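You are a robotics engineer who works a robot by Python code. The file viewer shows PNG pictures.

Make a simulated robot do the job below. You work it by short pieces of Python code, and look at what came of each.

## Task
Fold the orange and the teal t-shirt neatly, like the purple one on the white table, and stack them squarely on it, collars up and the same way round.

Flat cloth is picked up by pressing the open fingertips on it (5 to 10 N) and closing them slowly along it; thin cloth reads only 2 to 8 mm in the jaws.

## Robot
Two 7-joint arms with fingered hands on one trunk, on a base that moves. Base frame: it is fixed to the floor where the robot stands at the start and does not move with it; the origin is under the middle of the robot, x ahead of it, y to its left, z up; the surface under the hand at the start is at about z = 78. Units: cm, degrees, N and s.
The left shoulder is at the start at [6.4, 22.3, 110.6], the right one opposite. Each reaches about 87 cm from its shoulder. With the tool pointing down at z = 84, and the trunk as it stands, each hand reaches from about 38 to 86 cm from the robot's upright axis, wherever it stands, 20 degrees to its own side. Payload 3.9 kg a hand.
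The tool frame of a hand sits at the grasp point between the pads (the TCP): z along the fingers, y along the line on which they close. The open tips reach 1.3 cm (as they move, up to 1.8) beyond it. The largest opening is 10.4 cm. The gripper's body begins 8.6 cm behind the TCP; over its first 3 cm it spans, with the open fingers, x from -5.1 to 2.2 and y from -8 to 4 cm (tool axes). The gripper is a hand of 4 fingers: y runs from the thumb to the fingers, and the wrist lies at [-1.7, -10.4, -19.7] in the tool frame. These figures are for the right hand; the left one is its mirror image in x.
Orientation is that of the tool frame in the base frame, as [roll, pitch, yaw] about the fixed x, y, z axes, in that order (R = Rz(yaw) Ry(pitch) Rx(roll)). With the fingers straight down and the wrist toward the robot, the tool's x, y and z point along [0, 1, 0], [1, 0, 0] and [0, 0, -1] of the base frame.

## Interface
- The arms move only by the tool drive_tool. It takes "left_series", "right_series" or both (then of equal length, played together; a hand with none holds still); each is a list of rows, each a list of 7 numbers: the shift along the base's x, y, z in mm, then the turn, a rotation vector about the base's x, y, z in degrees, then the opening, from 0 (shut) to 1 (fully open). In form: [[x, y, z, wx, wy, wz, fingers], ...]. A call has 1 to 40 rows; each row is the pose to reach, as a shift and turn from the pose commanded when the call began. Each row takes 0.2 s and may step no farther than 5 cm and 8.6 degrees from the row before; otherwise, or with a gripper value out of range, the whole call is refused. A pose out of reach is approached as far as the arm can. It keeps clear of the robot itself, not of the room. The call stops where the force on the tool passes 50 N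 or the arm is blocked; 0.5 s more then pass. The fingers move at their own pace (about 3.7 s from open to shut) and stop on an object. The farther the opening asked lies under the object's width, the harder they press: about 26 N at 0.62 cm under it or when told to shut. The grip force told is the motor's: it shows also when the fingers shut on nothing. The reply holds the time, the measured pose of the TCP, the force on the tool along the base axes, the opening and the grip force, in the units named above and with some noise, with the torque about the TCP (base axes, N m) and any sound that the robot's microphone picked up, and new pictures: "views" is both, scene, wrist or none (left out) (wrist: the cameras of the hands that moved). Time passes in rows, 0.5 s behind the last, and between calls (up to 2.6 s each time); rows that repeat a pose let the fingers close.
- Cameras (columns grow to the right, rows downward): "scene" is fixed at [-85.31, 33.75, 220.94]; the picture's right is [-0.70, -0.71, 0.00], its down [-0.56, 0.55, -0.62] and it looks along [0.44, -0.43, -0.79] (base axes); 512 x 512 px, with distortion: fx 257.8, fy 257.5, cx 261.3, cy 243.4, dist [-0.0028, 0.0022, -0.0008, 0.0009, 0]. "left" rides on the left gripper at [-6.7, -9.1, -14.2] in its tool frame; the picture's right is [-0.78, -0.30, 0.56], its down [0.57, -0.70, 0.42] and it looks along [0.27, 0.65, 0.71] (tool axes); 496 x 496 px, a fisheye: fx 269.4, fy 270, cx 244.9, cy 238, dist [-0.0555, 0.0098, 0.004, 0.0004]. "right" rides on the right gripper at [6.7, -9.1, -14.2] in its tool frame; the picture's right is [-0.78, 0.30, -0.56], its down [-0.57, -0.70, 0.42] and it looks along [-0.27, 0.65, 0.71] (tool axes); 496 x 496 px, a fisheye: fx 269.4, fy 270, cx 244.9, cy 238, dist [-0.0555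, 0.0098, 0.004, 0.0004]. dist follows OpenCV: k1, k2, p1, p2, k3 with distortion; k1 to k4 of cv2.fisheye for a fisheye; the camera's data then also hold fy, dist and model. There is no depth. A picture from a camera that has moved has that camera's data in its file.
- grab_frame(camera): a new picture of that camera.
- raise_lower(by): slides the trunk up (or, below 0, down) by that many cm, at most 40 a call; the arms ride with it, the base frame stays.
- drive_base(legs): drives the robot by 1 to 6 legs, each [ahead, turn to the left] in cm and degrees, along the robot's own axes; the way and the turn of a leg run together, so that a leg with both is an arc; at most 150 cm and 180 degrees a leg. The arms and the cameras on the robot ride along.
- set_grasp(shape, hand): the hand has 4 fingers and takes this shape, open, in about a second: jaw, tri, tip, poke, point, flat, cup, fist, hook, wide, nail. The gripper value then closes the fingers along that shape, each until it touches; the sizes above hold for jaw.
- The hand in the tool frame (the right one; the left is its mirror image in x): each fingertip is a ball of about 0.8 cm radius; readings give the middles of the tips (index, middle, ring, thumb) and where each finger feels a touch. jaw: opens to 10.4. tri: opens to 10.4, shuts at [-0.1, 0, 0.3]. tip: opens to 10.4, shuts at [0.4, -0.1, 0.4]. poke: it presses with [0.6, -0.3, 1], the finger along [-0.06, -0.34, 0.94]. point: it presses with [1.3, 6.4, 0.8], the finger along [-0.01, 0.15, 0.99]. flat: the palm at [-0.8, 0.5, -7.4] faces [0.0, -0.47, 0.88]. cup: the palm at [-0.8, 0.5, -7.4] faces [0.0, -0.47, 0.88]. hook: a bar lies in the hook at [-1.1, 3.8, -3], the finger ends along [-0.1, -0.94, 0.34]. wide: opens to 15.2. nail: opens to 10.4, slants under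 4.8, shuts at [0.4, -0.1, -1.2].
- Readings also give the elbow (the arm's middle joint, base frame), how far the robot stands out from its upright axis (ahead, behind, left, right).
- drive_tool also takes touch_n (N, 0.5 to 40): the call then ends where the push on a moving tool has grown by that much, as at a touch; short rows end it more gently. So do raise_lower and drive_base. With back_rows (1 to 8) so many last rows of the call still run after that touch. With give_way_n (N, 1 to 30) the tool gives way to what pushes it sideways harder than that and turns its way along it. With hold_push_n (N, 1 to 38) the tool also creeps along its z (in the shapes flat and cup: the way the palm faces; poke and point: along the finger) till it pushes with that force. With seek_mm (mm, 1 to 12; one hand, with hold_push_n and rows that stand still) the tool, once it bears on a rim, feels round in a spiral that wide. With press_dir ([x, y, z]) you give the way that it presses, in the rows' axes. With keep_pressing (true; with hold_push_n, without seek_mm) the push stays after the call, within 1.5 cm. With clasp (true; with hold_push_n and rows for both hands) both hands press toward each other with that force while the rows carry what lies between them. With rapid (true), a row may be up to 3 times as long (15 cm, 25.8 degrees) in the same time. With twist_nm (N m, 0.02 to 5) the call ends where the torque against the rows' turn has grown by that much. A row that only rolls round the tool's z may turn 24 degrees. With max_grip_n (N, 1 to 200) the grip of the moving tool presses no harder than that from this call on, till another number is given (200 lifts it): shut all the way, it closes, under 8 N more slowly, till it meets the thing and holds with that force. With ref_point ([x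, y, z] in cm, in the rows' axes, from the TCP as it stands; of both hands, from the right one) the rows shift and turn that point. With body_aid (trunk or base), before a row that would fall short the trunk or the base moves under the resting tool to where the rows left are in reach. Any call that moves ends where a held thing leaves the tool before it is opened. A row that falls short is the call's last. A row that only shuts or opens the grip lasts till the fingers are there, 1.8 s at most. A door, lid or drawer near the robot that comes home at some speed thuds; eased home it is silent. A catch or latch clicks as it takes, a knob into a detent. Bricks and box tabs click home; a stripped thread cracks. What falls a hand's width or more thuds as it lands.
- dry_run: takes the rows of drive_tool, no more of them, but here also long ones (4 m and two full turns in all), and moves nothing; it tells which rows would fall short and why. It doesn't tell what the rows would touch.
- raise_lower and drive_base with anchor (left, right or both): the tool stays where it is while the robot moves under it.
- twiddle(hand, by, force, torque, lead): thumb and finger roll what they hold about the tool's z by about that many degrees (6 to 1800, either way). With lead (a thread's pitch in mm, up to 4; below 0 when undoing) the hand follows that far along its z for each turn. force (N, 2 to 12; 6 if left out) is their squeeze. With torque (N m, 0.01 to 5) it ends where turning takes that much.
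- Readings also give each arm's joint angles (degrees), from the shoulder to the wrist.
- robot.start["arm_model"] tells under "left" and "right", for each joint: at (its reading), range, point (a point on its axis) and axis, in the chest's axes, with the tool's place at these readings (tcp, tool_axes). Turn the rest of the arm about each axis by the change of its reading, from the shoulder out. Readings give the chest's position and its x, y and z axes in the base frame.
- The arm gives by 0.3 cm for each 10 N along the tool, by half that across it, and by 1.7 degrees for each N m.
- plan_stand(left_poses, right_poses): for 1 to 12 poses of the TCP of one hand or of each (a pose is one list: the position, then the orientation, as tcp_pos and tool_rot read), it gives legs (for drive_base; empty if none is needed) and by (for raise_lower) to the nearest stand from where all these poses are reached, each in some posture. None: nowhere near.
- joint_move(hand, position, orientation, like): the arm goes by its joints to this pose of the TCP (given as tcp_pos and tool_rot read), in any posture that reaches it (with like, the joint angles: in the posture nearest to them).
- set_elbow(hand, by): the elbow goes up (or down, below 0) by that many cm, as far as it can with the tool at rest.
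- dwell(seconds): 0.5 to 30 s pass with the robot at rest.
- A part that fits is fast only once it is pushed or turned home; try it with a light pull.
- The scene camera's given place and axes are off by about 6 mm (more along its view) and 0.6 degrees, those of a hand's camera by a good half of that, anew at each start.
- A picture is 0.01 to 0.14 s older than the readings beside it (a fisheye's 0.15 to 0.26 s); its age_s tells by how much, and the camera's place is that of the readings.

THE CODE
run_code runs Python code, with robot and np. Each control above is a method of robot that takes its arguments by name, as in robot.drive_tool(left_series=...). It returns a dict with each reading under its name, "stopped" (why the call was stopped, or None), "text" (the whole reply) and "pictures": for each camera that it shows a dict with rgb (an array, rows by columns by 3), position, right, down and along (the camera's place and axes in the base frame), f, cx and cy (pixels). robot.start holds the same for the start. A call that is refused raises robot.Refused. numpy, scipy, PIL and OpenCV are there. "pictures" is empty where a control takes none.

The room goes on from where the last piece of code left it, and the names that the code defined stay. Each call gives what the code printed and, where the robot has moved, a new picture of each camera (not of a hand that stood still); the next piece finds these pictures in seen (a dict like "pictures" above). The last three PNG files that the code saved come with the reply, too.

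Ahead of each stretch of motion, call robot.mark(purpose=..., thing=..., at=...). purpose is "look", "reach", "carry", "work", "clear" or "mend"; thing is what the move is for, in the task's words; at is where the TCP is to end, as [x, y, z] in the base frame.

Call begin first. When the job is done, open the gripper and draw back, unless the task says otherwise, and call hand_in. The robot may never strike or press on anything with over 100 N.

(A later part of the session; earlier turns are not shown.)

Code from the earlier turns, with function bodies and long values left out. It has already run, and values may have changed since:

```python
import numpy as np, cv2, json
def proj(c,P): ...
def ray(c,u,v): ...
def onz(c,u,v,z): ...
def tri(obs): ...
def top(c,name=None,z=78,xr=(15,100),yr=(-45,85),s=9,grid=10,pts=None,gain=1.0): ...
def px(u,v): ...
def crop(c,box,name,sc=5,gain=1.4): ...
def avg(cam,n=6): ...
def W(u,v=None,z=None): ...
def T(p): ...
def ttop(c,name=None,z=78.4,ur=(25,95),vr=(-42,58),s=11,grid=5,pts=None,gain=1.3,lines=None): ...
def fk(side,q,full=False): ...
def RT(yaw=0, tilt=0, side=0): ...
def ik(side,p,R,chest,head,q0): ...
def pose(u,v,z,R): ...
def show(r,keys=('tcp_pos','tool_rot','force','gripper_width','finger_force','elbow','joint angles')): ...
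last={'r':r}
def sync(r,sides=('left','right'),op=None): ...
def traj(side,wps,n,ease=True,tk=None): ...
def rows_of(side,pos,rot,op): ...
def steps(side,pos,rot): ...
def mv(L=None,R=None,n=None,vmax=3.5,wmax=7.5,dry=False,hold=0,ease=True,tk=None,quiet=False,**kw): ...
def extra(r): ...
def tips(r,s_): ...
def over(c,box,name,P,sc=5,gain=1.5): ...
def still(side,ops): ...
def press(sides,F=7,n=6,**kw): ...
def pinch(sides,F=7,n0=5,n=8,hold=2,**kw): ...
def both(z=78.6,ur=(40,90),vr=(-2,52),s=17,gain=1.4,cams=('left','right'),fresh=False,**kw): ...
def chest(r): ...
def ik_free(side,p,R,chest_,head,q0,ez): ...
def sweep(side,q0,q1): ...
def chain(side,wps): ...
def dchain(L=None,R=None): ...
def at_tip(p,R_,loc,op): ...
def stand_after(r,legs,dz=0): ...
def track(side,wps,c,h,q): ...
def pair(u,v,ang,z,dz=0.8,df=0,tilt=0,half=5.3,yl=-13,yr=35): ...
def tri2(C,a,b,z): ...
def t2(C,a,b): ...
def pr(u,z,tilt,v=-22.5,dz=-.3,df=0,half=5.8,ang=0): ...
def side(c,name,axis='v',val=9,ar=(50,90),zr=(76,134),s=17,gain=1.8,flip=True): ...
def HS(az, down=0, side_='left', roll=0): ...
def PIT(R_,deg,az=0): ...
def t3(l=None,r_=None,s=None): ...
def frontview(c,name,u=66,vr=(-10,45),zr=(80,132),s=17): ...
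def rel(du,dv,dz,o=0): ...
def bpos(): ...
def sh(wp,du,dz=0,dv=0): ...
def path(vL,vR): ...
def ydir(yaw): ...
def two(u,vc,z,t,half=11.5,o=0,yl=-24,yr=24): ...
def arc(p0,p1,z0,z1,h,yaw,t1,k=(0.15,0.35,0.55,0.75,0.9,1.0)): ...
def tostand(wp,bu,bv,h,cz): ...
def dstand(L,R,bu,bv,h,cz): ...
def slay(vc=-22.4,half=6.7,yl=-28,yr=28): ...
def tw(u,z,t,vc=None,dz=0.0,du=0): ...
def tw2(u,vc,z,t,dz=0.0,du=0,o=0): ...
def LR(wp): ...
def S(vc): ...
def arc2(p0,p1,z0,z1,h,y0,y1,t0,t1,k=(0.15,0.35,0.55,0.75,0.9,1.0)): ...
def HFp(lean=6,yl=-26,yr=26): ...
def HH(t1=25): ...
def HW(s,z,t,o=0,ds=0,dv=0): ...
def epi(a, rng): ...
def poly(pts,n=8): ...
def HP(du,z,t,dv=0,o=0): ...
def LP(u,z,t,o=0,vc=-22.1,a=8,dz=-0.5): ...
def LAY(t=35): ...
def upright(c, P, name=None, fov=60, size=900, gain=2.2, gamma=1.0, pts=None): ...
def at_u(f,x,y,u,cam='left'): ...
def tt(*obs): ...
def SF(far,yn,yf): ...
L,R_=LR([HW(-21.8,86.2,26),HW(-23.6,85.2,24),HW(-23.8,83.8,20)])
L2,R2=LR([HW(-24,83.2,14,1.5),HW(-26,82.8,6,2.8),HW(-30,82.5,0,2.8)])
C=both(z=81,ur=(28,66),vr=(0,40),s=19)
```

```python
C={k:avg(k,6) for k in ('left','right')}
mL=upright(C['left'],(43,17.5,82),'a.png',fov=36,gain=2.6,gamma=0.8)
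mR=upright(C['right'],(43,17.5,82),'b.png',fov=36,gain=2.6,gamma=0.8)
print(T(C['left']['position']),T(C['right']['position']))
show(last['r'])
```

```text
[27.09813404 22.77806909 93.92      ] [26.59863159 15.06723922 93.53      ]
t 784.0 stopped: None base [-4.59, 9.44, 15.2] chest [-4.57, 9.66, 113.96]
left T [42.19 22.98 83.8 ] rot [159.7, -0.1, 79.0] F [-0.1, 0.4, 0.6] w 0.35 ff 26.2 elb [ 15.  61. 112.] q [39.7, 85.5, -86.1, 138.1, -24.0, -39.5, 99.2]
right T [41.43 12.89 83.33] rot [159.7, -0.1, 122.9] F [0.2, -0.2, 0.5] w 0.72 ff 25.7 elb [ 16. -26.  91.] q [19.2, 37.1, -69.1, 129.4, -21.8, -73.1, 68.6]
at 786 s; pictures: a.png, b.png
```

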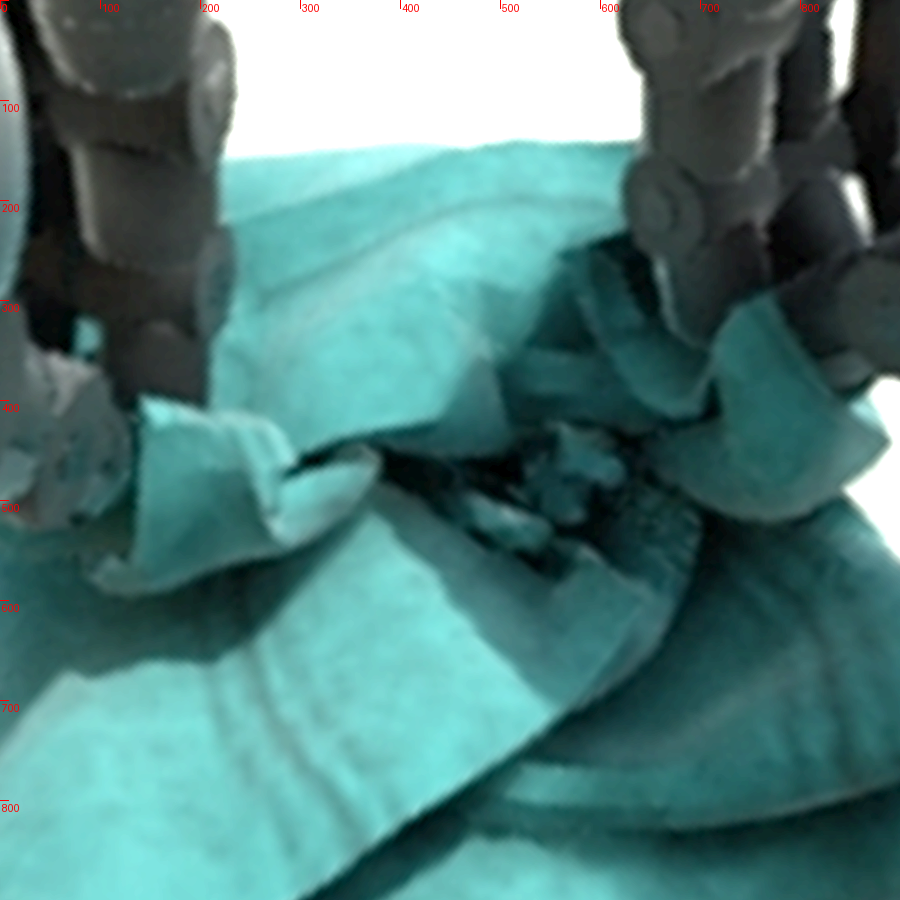

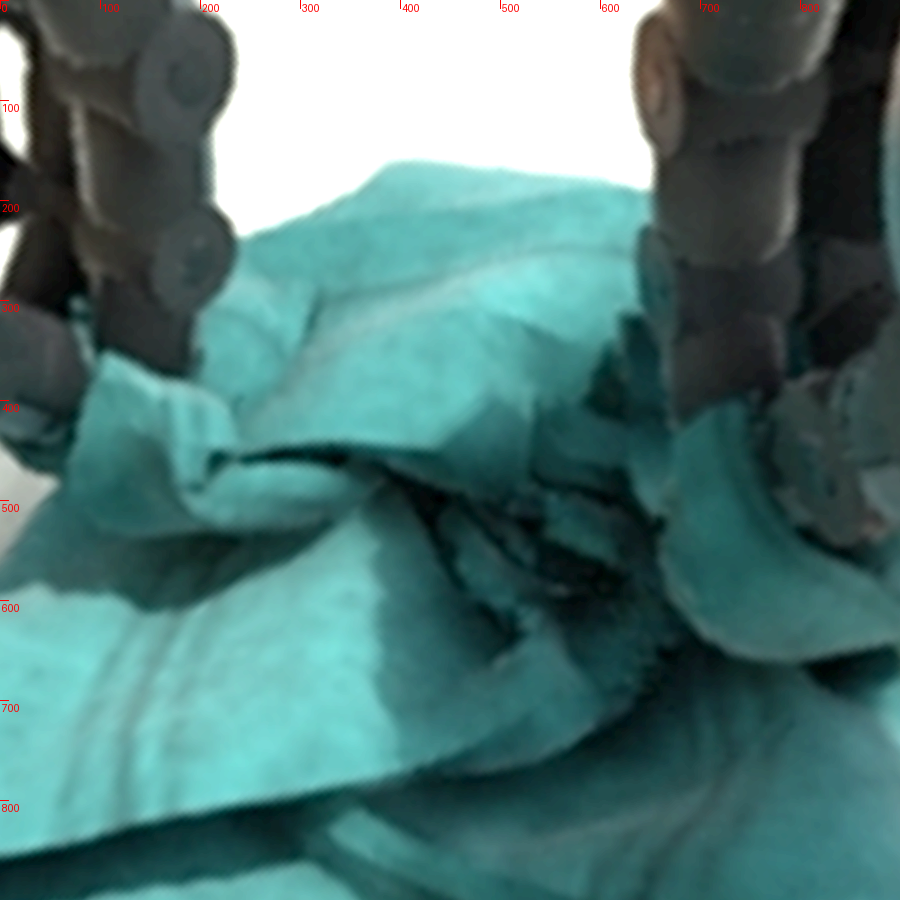

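```python
for z in (80,81,82,83):
    print(z,[np.round(T(onz(C['left'],*mL(*p),z)),1)[:2].tolist() for p in [(230,158),(430,146),(630,143)]],[np.round(T(onz(C['right'],*mR(*p),z)),1)[:2].tolist() for p in [(250,235),(390,163),(640,190)]])
c=avg('scene',8);C['scene']=c
ttop(c,'a.png',z=81,ur=(35,65),vr=(0,35),s=24,gain=1.6)
ttop(C['right'],'b.png',z=81,ur=(30,62),vr=(0,35),s=24,gain=1.6)
```

```text
80 [[59.2, 17.8], [58.3, 12.9], [56.9, 8.1]] [[53.4, 23.5], [57.7, 21.2], [57.0, 15.1]]
81 [[56.9, 18.2], [56.1, 13.7], [54.8, 9.2]] [[51.4, 22.9], [55.4, 20.7], [54.8, 15.1]]
82 [[54.5, 18.6], [53.8, 14.4], [52.6, 10.2]] [[49.4, 22.3], [53.1, 20.3], [52.5, 15.1]]
83 [[52.2, 18.9], [51.6, 15.1], [50.5, 11.3]] [[47.5, 21.6], [50.8, 19.8], [50.3, 15.1]]
at 786 s; pictures: a.png, b.png
```

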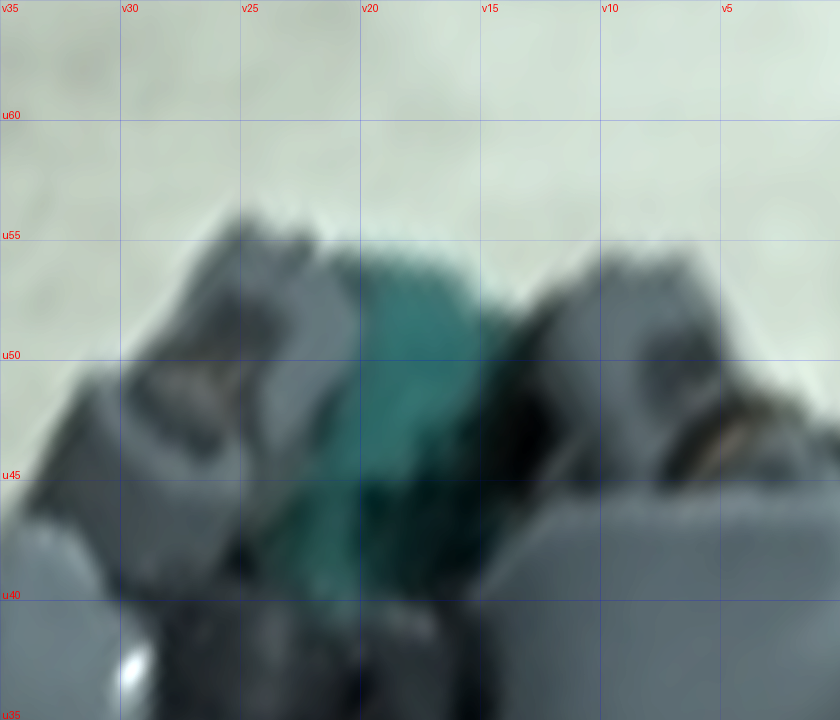

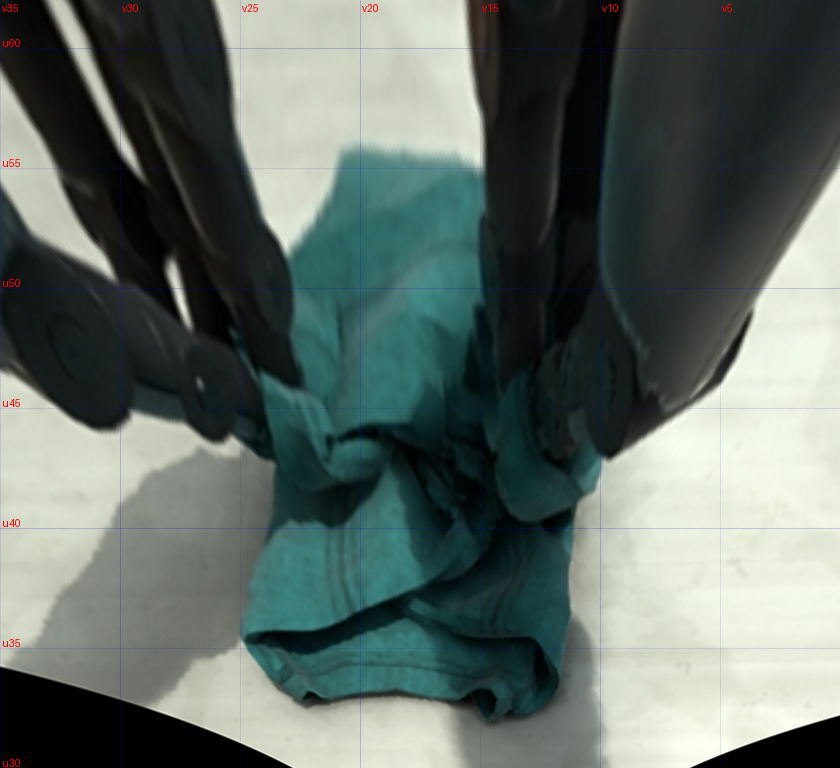

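```python
L2,R2=LR([HW(-23.9,83.1,14,1.6),HW(-24.8,82.6,8,2.8),HW(-27.5,82.3,2,2.8),HW(-30,82.5,0,2.8)])
print(dchain(L2,R2))
robot.mark(purpose='work',thing='teal t-shirt',at=list(W(*L2[-1][:3])))
r=mv(L2,R2,n=14)
C=both(z=81,ur=(28,62),vr=(0,38),s=21)
mL=upright(C['left'],(43,18,81),'c.png',fov=70,gain=1.6)
```

```text
['every row is in reach']
True
t 790.3 stopped: None base [-4.59, 9.44, 15.2] chest [-4.58, 9.64, 114.02]
left T [36.04 23.4  82.52] rot [179.6, -0.3, 79.1] F [-0.2, 0.0, 0.3] w 2.81 ff 0.1 elb [-3. 33. 86.] q [-21.0, 3.5, -27.9, 143.8, -1.4, -86.8, -7.4]
right T [35.27 13.3  82.07] rot [179.6, 0.0, 123.0] F [0.4, 0.3, 0.5] w 2.75 ff 0.1 elb [ 18. -23.  90.] q [22.0, 31.3, -69.1, 134.2, -2.2, -92.3, 63.5]
at 790 s; pictures: scene, right, left, a.png, b.png, c.png
```

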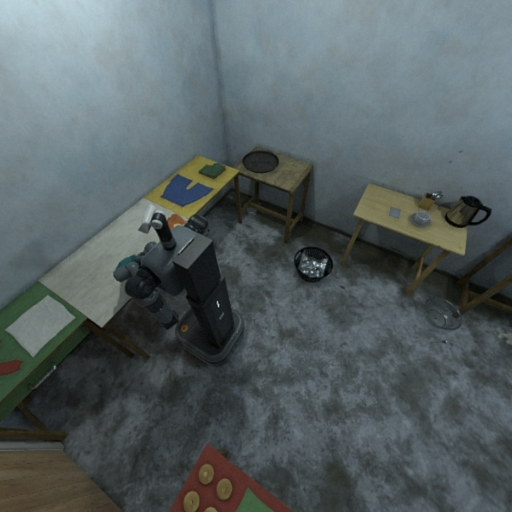

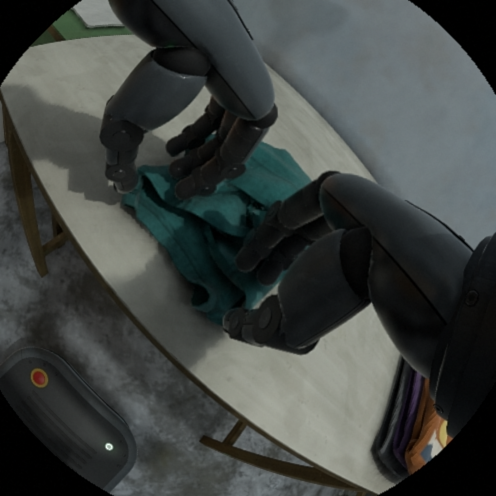

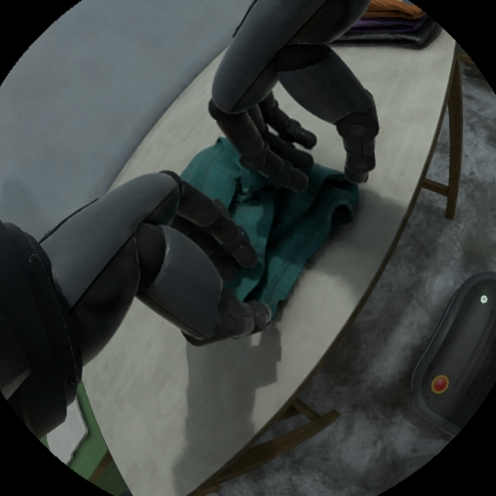

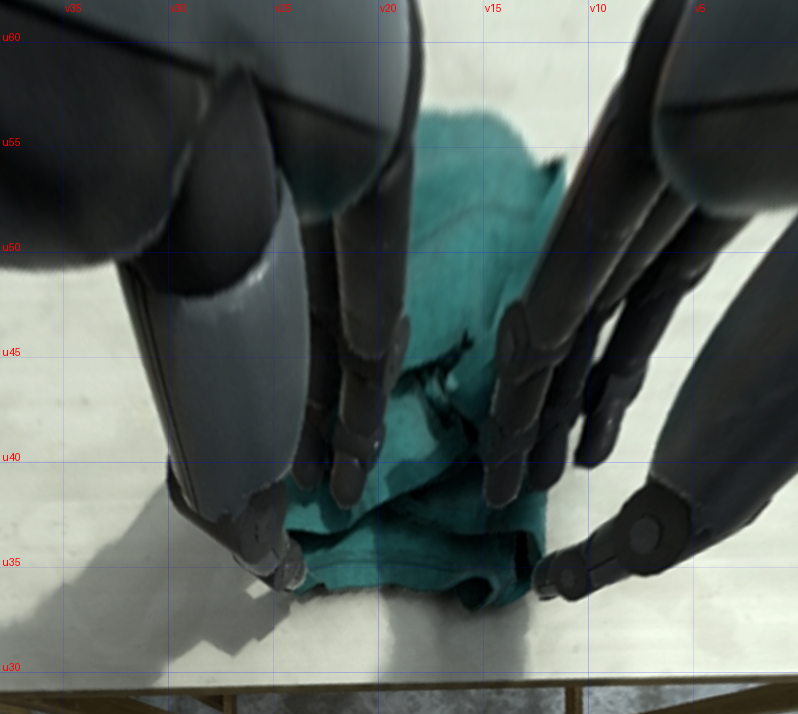

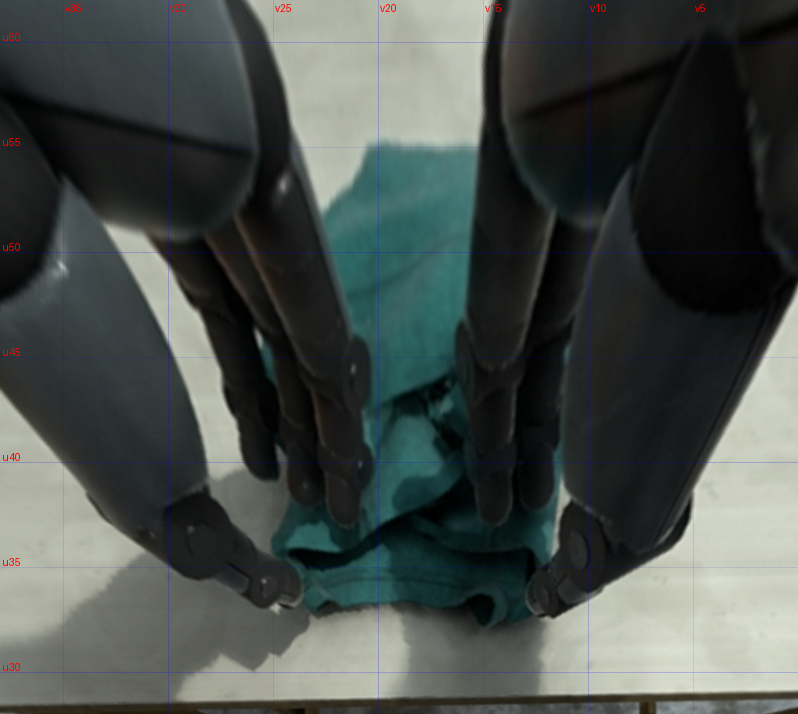

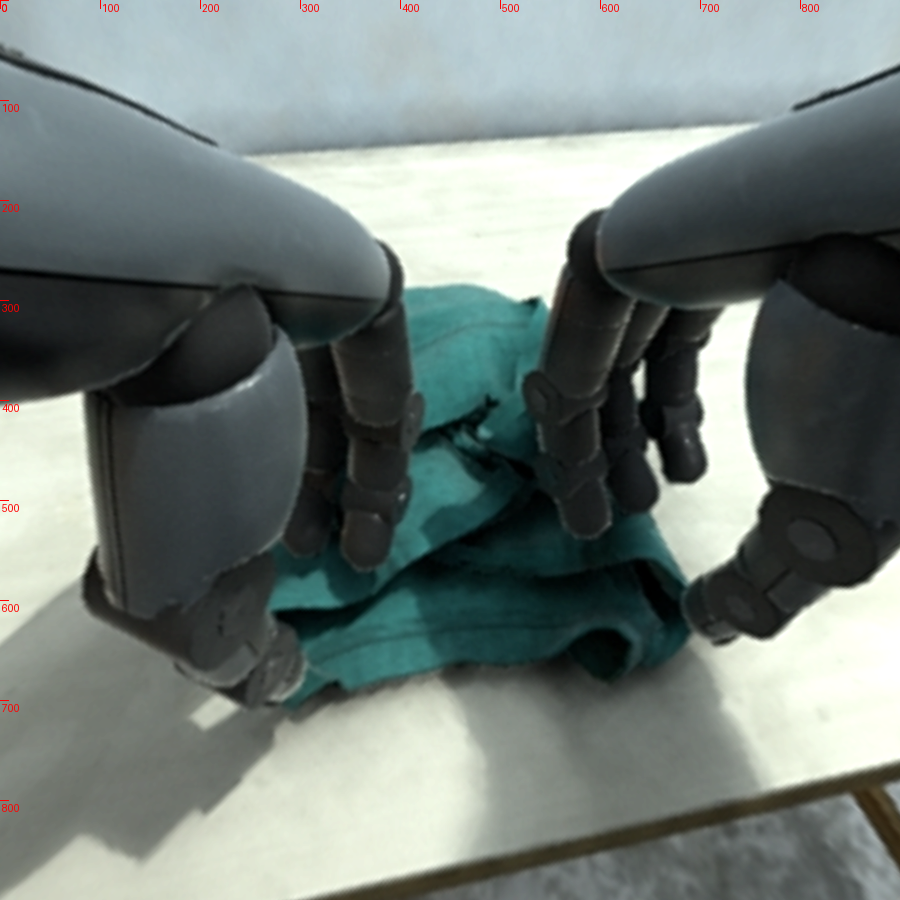

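```python
L,R_=LR([HW(-28.5,85.5,0,3.0),HW(-23,89.5,0,3.5),HW(-15,92,-5,3.8)])
print(dchain(L,R_))
robot.mark(purpose='reach',thing='teal t-shirt',at=list(W(*L[-1][:3])))
r=mv(L,R_,vmax=2.5)
C=both(z=81,ur=(28,62),vr=(0,38),s=21)
mL=upright(C['left'],(44,18,81),'c.png',fov=70,gain=1.6)
```

```text
['every row is in reach']
True
t 793.3 stopped: None base [-4.59, 9.43, 15.2] chest [-4.57, 9.66, 114.02]
left T [50.96 22.33 92.06] rot [-175.1, 0.0, 78.9] F [-0.4, 0.2, 0.4] w 3.8 ff 0.0 elb [20. 38. 90.] q [23.9, 14.9, -17.7, 121.7, 23.0, -104.0, 10.9]
right T [50.21 12.3  91.52] rot [-175.2, -0.1, 123.0] F [0.4, 0.2, 0.3] w 3.77 ff 0.0 elb [ 27. -19.  95.] q [40.9, 24.3, -44.9, 117.0, 26.6, -97.7, 48.9]
at 793 s; pictures: scene, right, left, a.png, b.png, c.png
```

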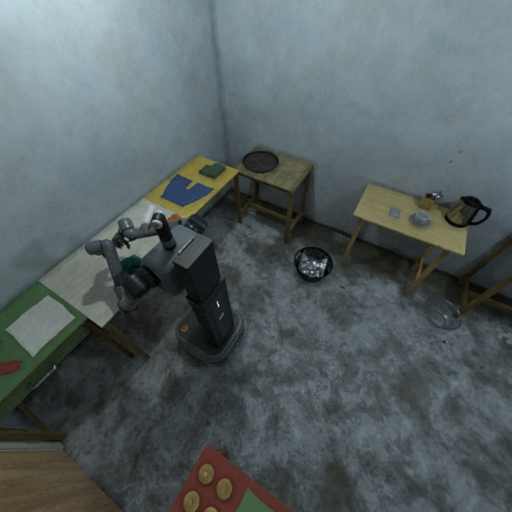

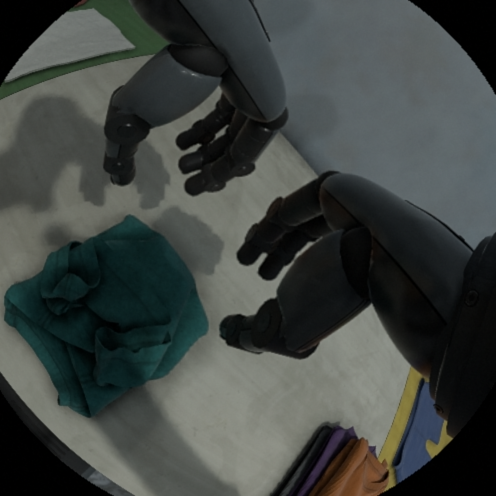

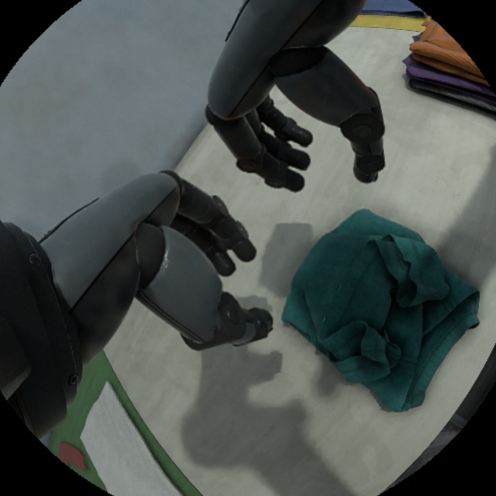

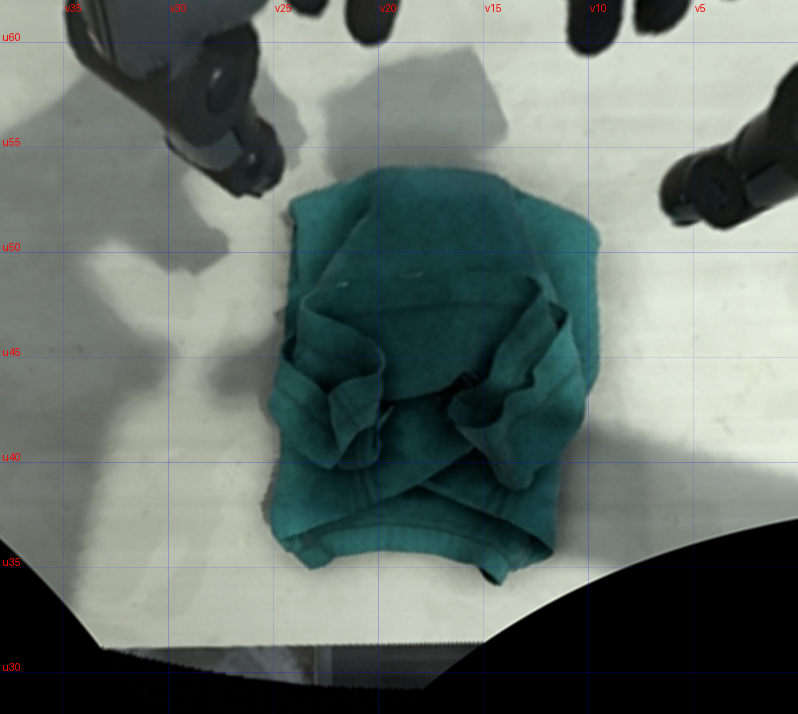

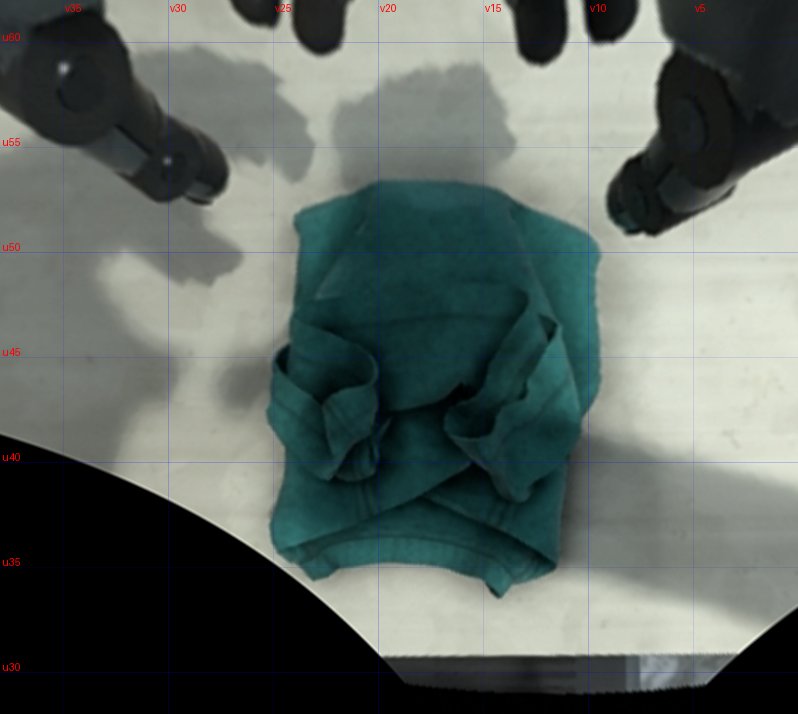

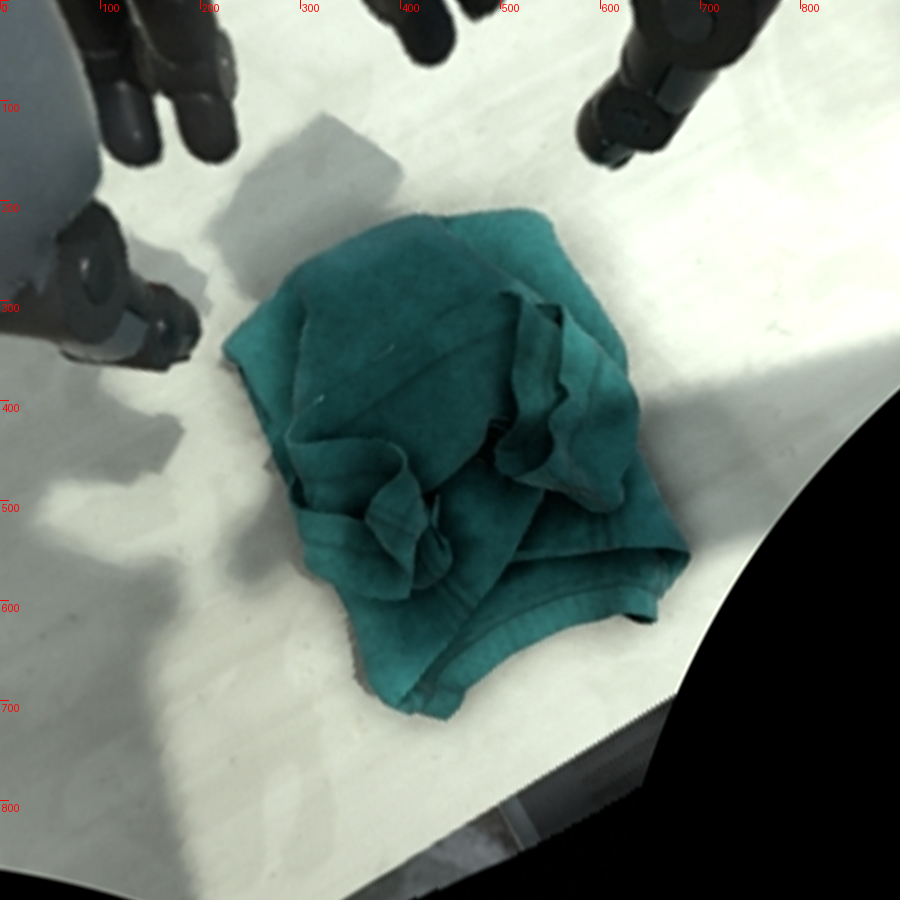

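```python
C={k:avg(k,8) for k in ('left','right')}
ttop(C['left'],'a.png',z=81,ur=(32,56),vr=(6,29),s=38,gain=2.6)
ttop(C['right'],'b.png',z=81,ur=(32,56),vr=(6,29),s=38,gain=2.6)
print(T(C['left']['position']),T(C['right']['position']))
```

```text
[ 40.92406391  19.70980196 106.95      ] [ 40.67414243  16.16487047 106.46      ]
at 793 s; pictures: a.png, b.png
```

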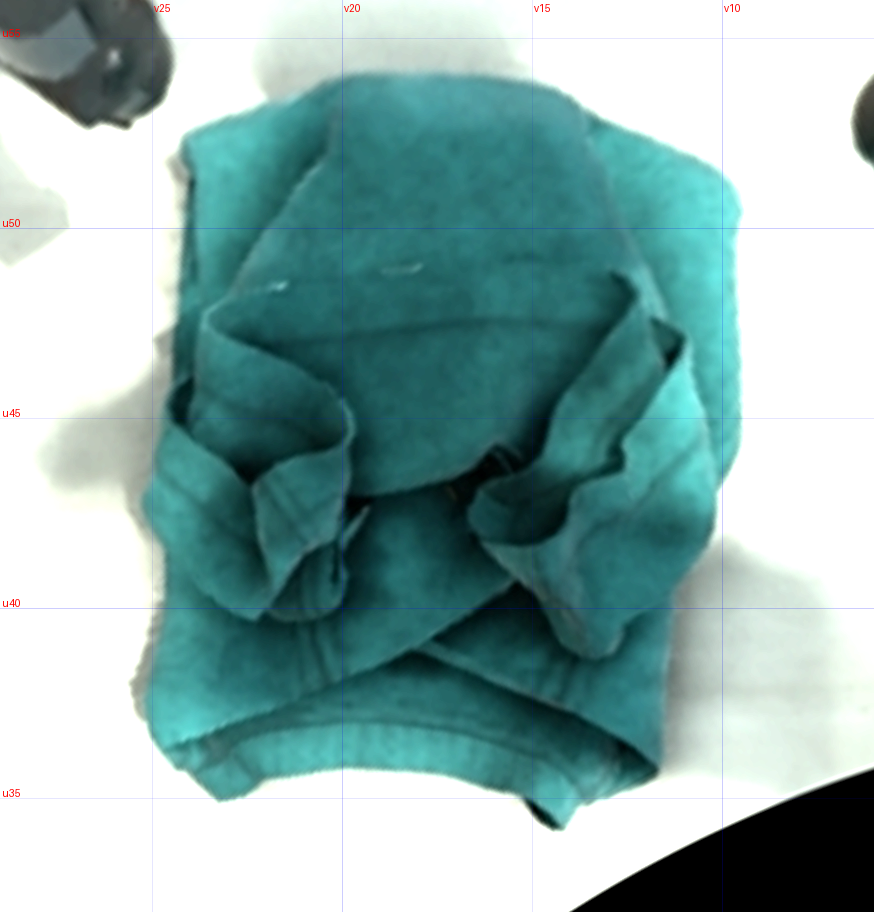

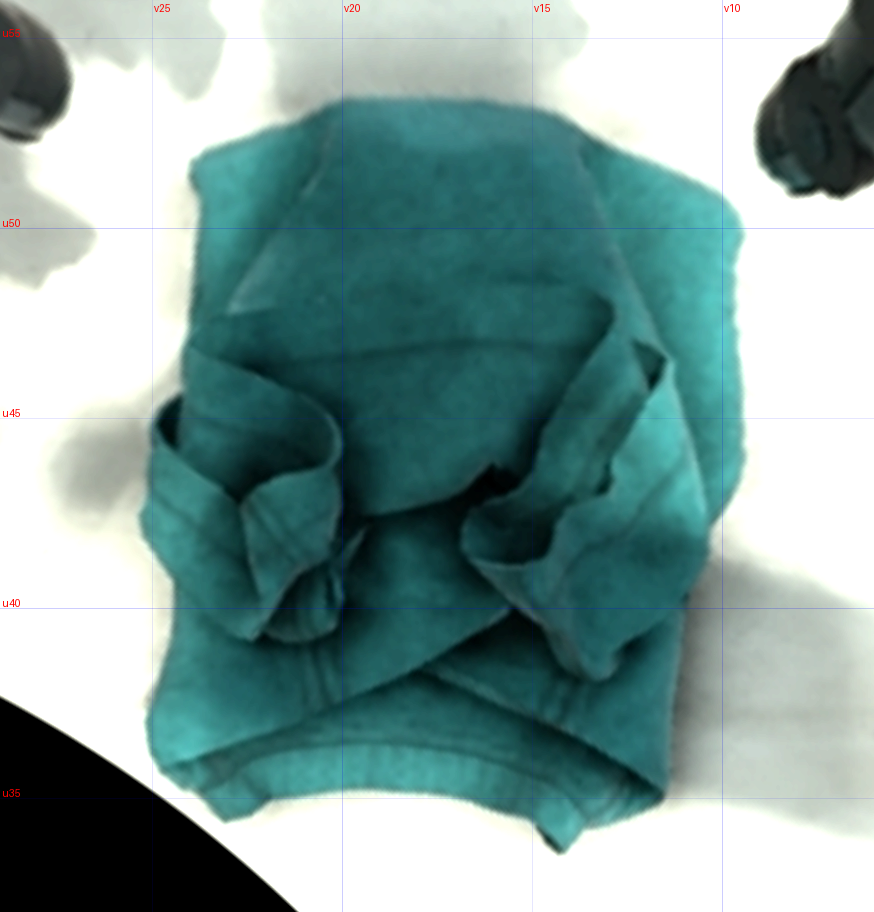

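```python
pL=np.array([52.2,22.0]);pR=np.array([51.25,11.8]);YL,YR=-27,16.5
L,R_=LR([HP(1.8,87,-2,o=3.8),HP(1.0,84,0,o=3.8),HP(0,82.3,0,o=3.8)])
print(dchain(L,R_))
robot.mark(purpose='reach',thing='teal t-shirt',at=list(W(*L[-1][:3])))
r=mv(L,R_,vmax=2.0)
C={k:avg(k,4) for k in ('left','right')}
mL=upright(C['left'],(49,17,80),'a.png',fov=60,gain=2.0)
mR=upright(C['right'],(49,17,80),'b.png',fov=60,gain=2.0)
print(tips(r,'left'),tips(r,'right'))
```

```text
['every row is in reach']
True
t 795.6 stopped: None base [-4.59, 9.44, 15.2] chest [-4.59, 9.66, 114.02]
left T [52.28 22.01 82.29] rot [179.7, 0.0, 77.9] F [-0.1, -0.1, 0.5] w 3.8 ff 0.1 elb [14. 39. 87.] q [12.3, 15.8, -21.9, 116.2, 18.1, -82.4, 6.0]
right T [51.25 11.83 81.87] rot [179.9, -0.1, 121.5] F [0.3, 0.0, 0.4] w 3.77 ff 0.1 elb [ 23. -21.  92.] q [31.1, 26.5, -52.3, 111.7, 13.4, -80.8, 50.8]
[[47.22347901 33.27263738 81.8636719 ]
 [47.77775019 35.24016392 81.95435134]
 [48.21330669 37.23314069 82.31439876]
 [42.16162476 35.23734545 82.0856037 ]] [[48.32062084 26.79422492 81.50630176]
 [49.29164602 25.11402876 81.48282861]
 [50.45030957 23.33699206 81.80923223]
 [44.14396106 23.17917925 81.52521884]]
at 796 s; pictures: scene, right, left, a.png, b.png
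```

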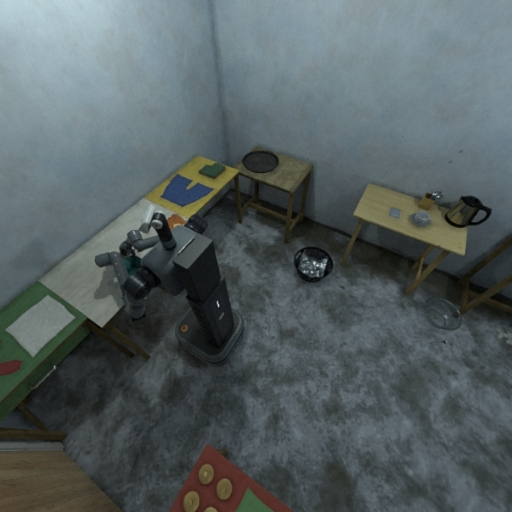

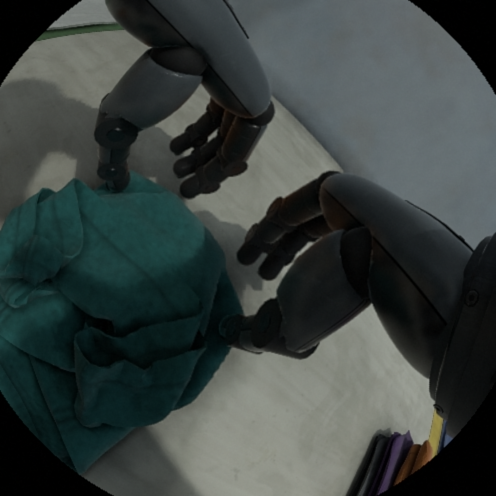

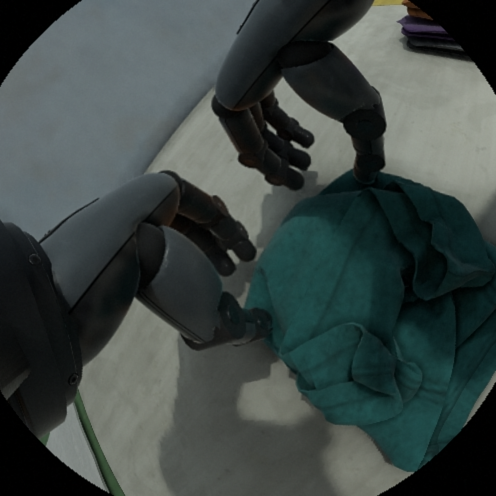

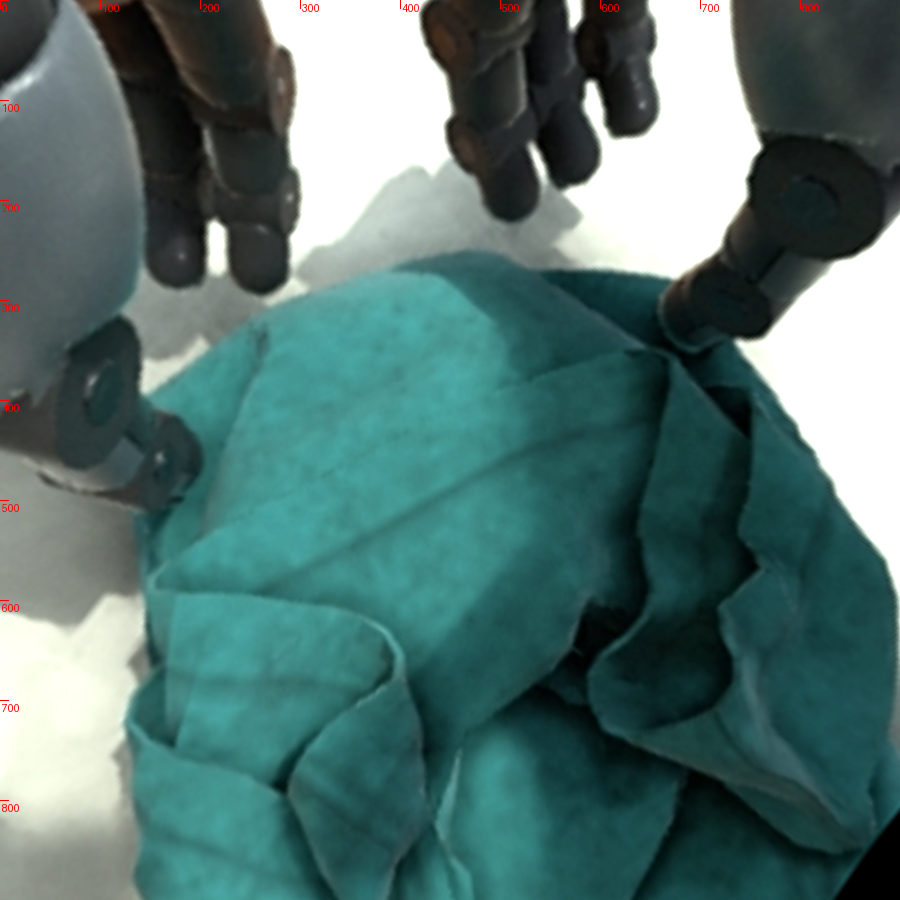

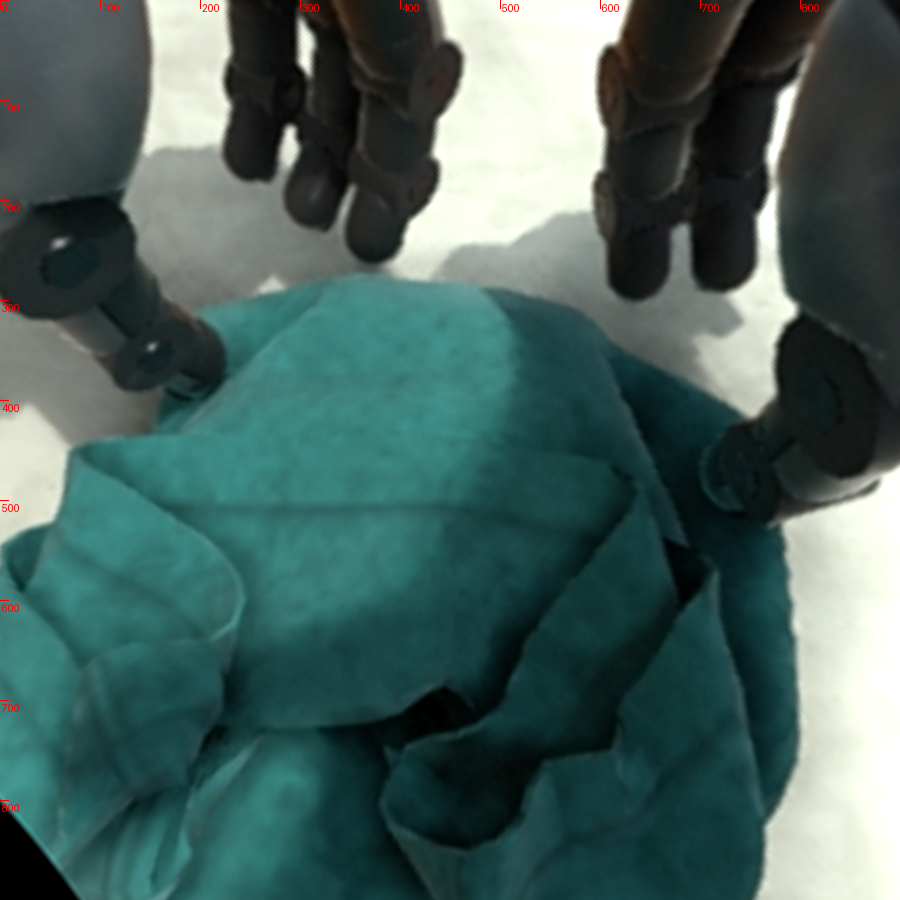

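```python
r=pinch(('left','right'),F=7,n0=7,n=8)
show(r)
C={k:avg(k,4) for k in ('left','right')}
mL=upright(C['left'],(49,17,80),'a.png',fov=60,gain=2.0)
mR=upright(C['right'],(49,17,80),'b.png',fov=60,gain=2.0)
```

```text
t 802.7 stopped: None base [-4.59, 9.43, 15.2] chest [-4.75, 9.6, 114.0]
left T [52.17 21.92 79.95] rot [179.5, 0.0, 77.9] F [-1.5, -0.1, 7.0] w 0.9 ff 26.3 elb [13. 39. 87.] q [10.4, 15.8, -23.0, 114.1, 17.1, -78.4, 5.4]
right T [51.15 11.9  79.45] rot [179.7, -0.2, 121.6] F [-1.1, -0.4, 6.8] w 0.52 ff 25.7 elb [ 22. -21.  92.] q [29.5, 26.2, -53.7, 109.1, 11.3, -77.2, 51.2]
at 804 s; pictures: scene, right, left, a.png, b.png
```

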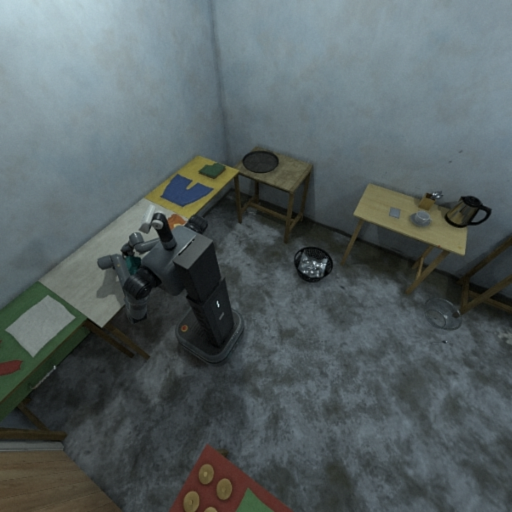

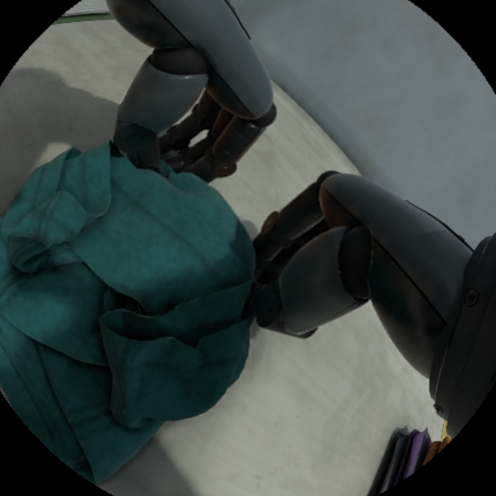

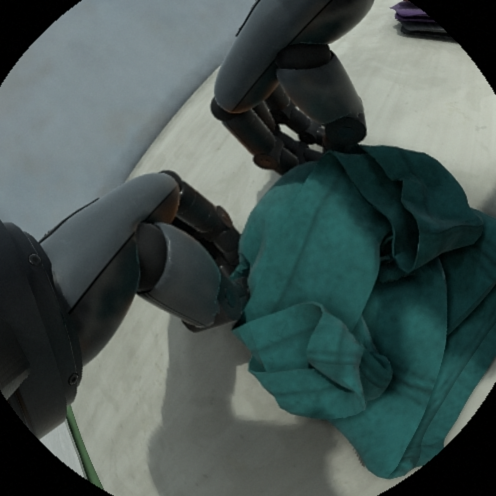

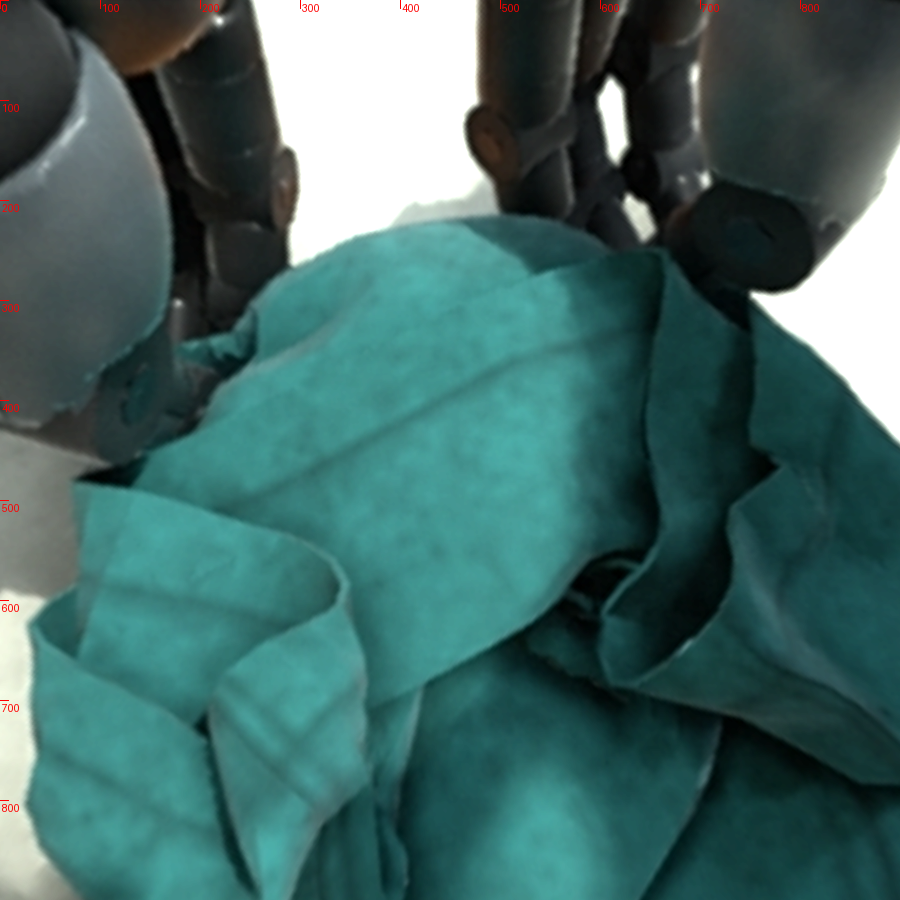

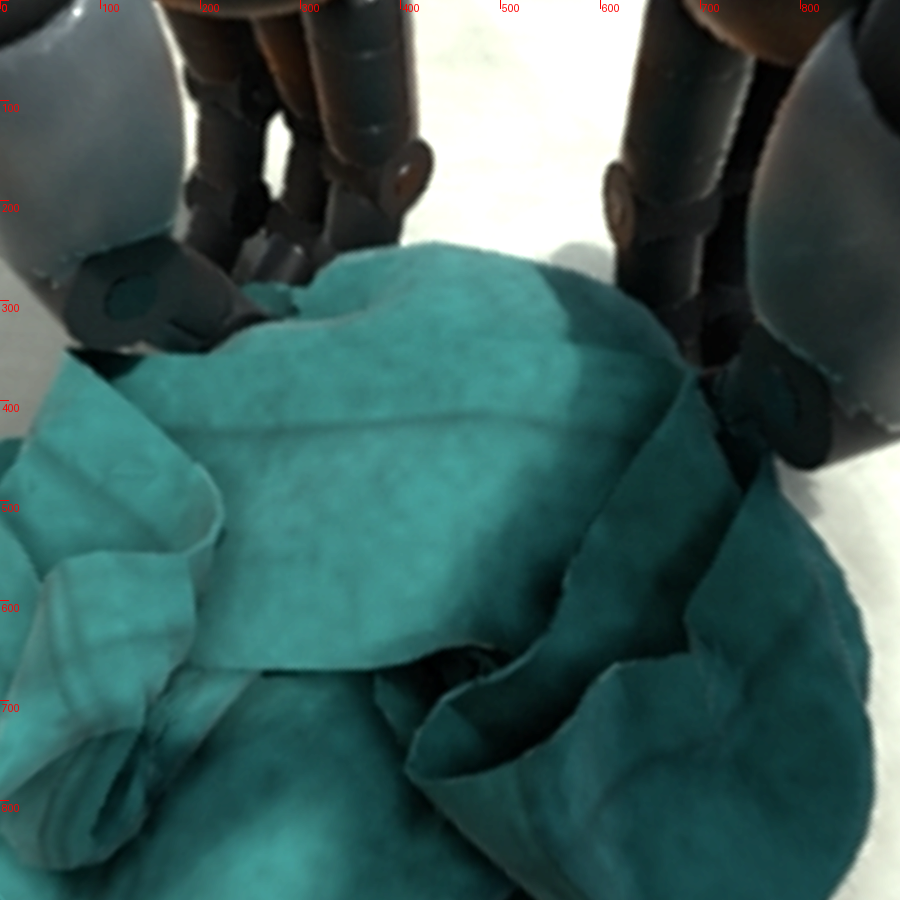

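```python
L,R_=LR([HP(-0.3,82.5,3),HP(-2.5,88,12,dv=0.2),HP(-6,93,22,dv=0.5)])
print(dchain(L,R_))
robot.mark(purpose='carry',thing='teal t-shirt',at=list(W(*L[-1][:3])))
r=mv(L,R_,vmax=2.0)
C={k:avg(k,4) for k in ('left','right')}
mL=upright(C['left'],(43,17,85),'a.png',fov=80,gain=2.0)
mR=upright(C['right'],(43,17,85),'b.png',fov=80,gain=2.0)
```

```text
['every row is in reach']
True
t 806.7 stopped: None base [-4.59, 9.44, 15.2] chest [-4.6, 9.65, 114.04]
left T [46.28 22.59 92.6 ] rot [158.2, -0.1, 78.1] F [-0.2, 0.1, 0.1] w 0.7 ff 25.8 elb [ 5. 40. 86.] q [-4.0, 17.2, -19.6, 142.9, 14.1, -73.0, 5.1]
right T [45.32 12.21 92.12] rot [158.1, 0.0, 121.2] F [-0.1, -0.1, 0.4] w 0.35 ff 25.9 elb [ 19. -23.  91.] q [23.5, 31.1, -57.2, 133.6, -11.8, -82.1, 57.6]
at 807 s; pictures: scene, right, left, a.png, b.png
```

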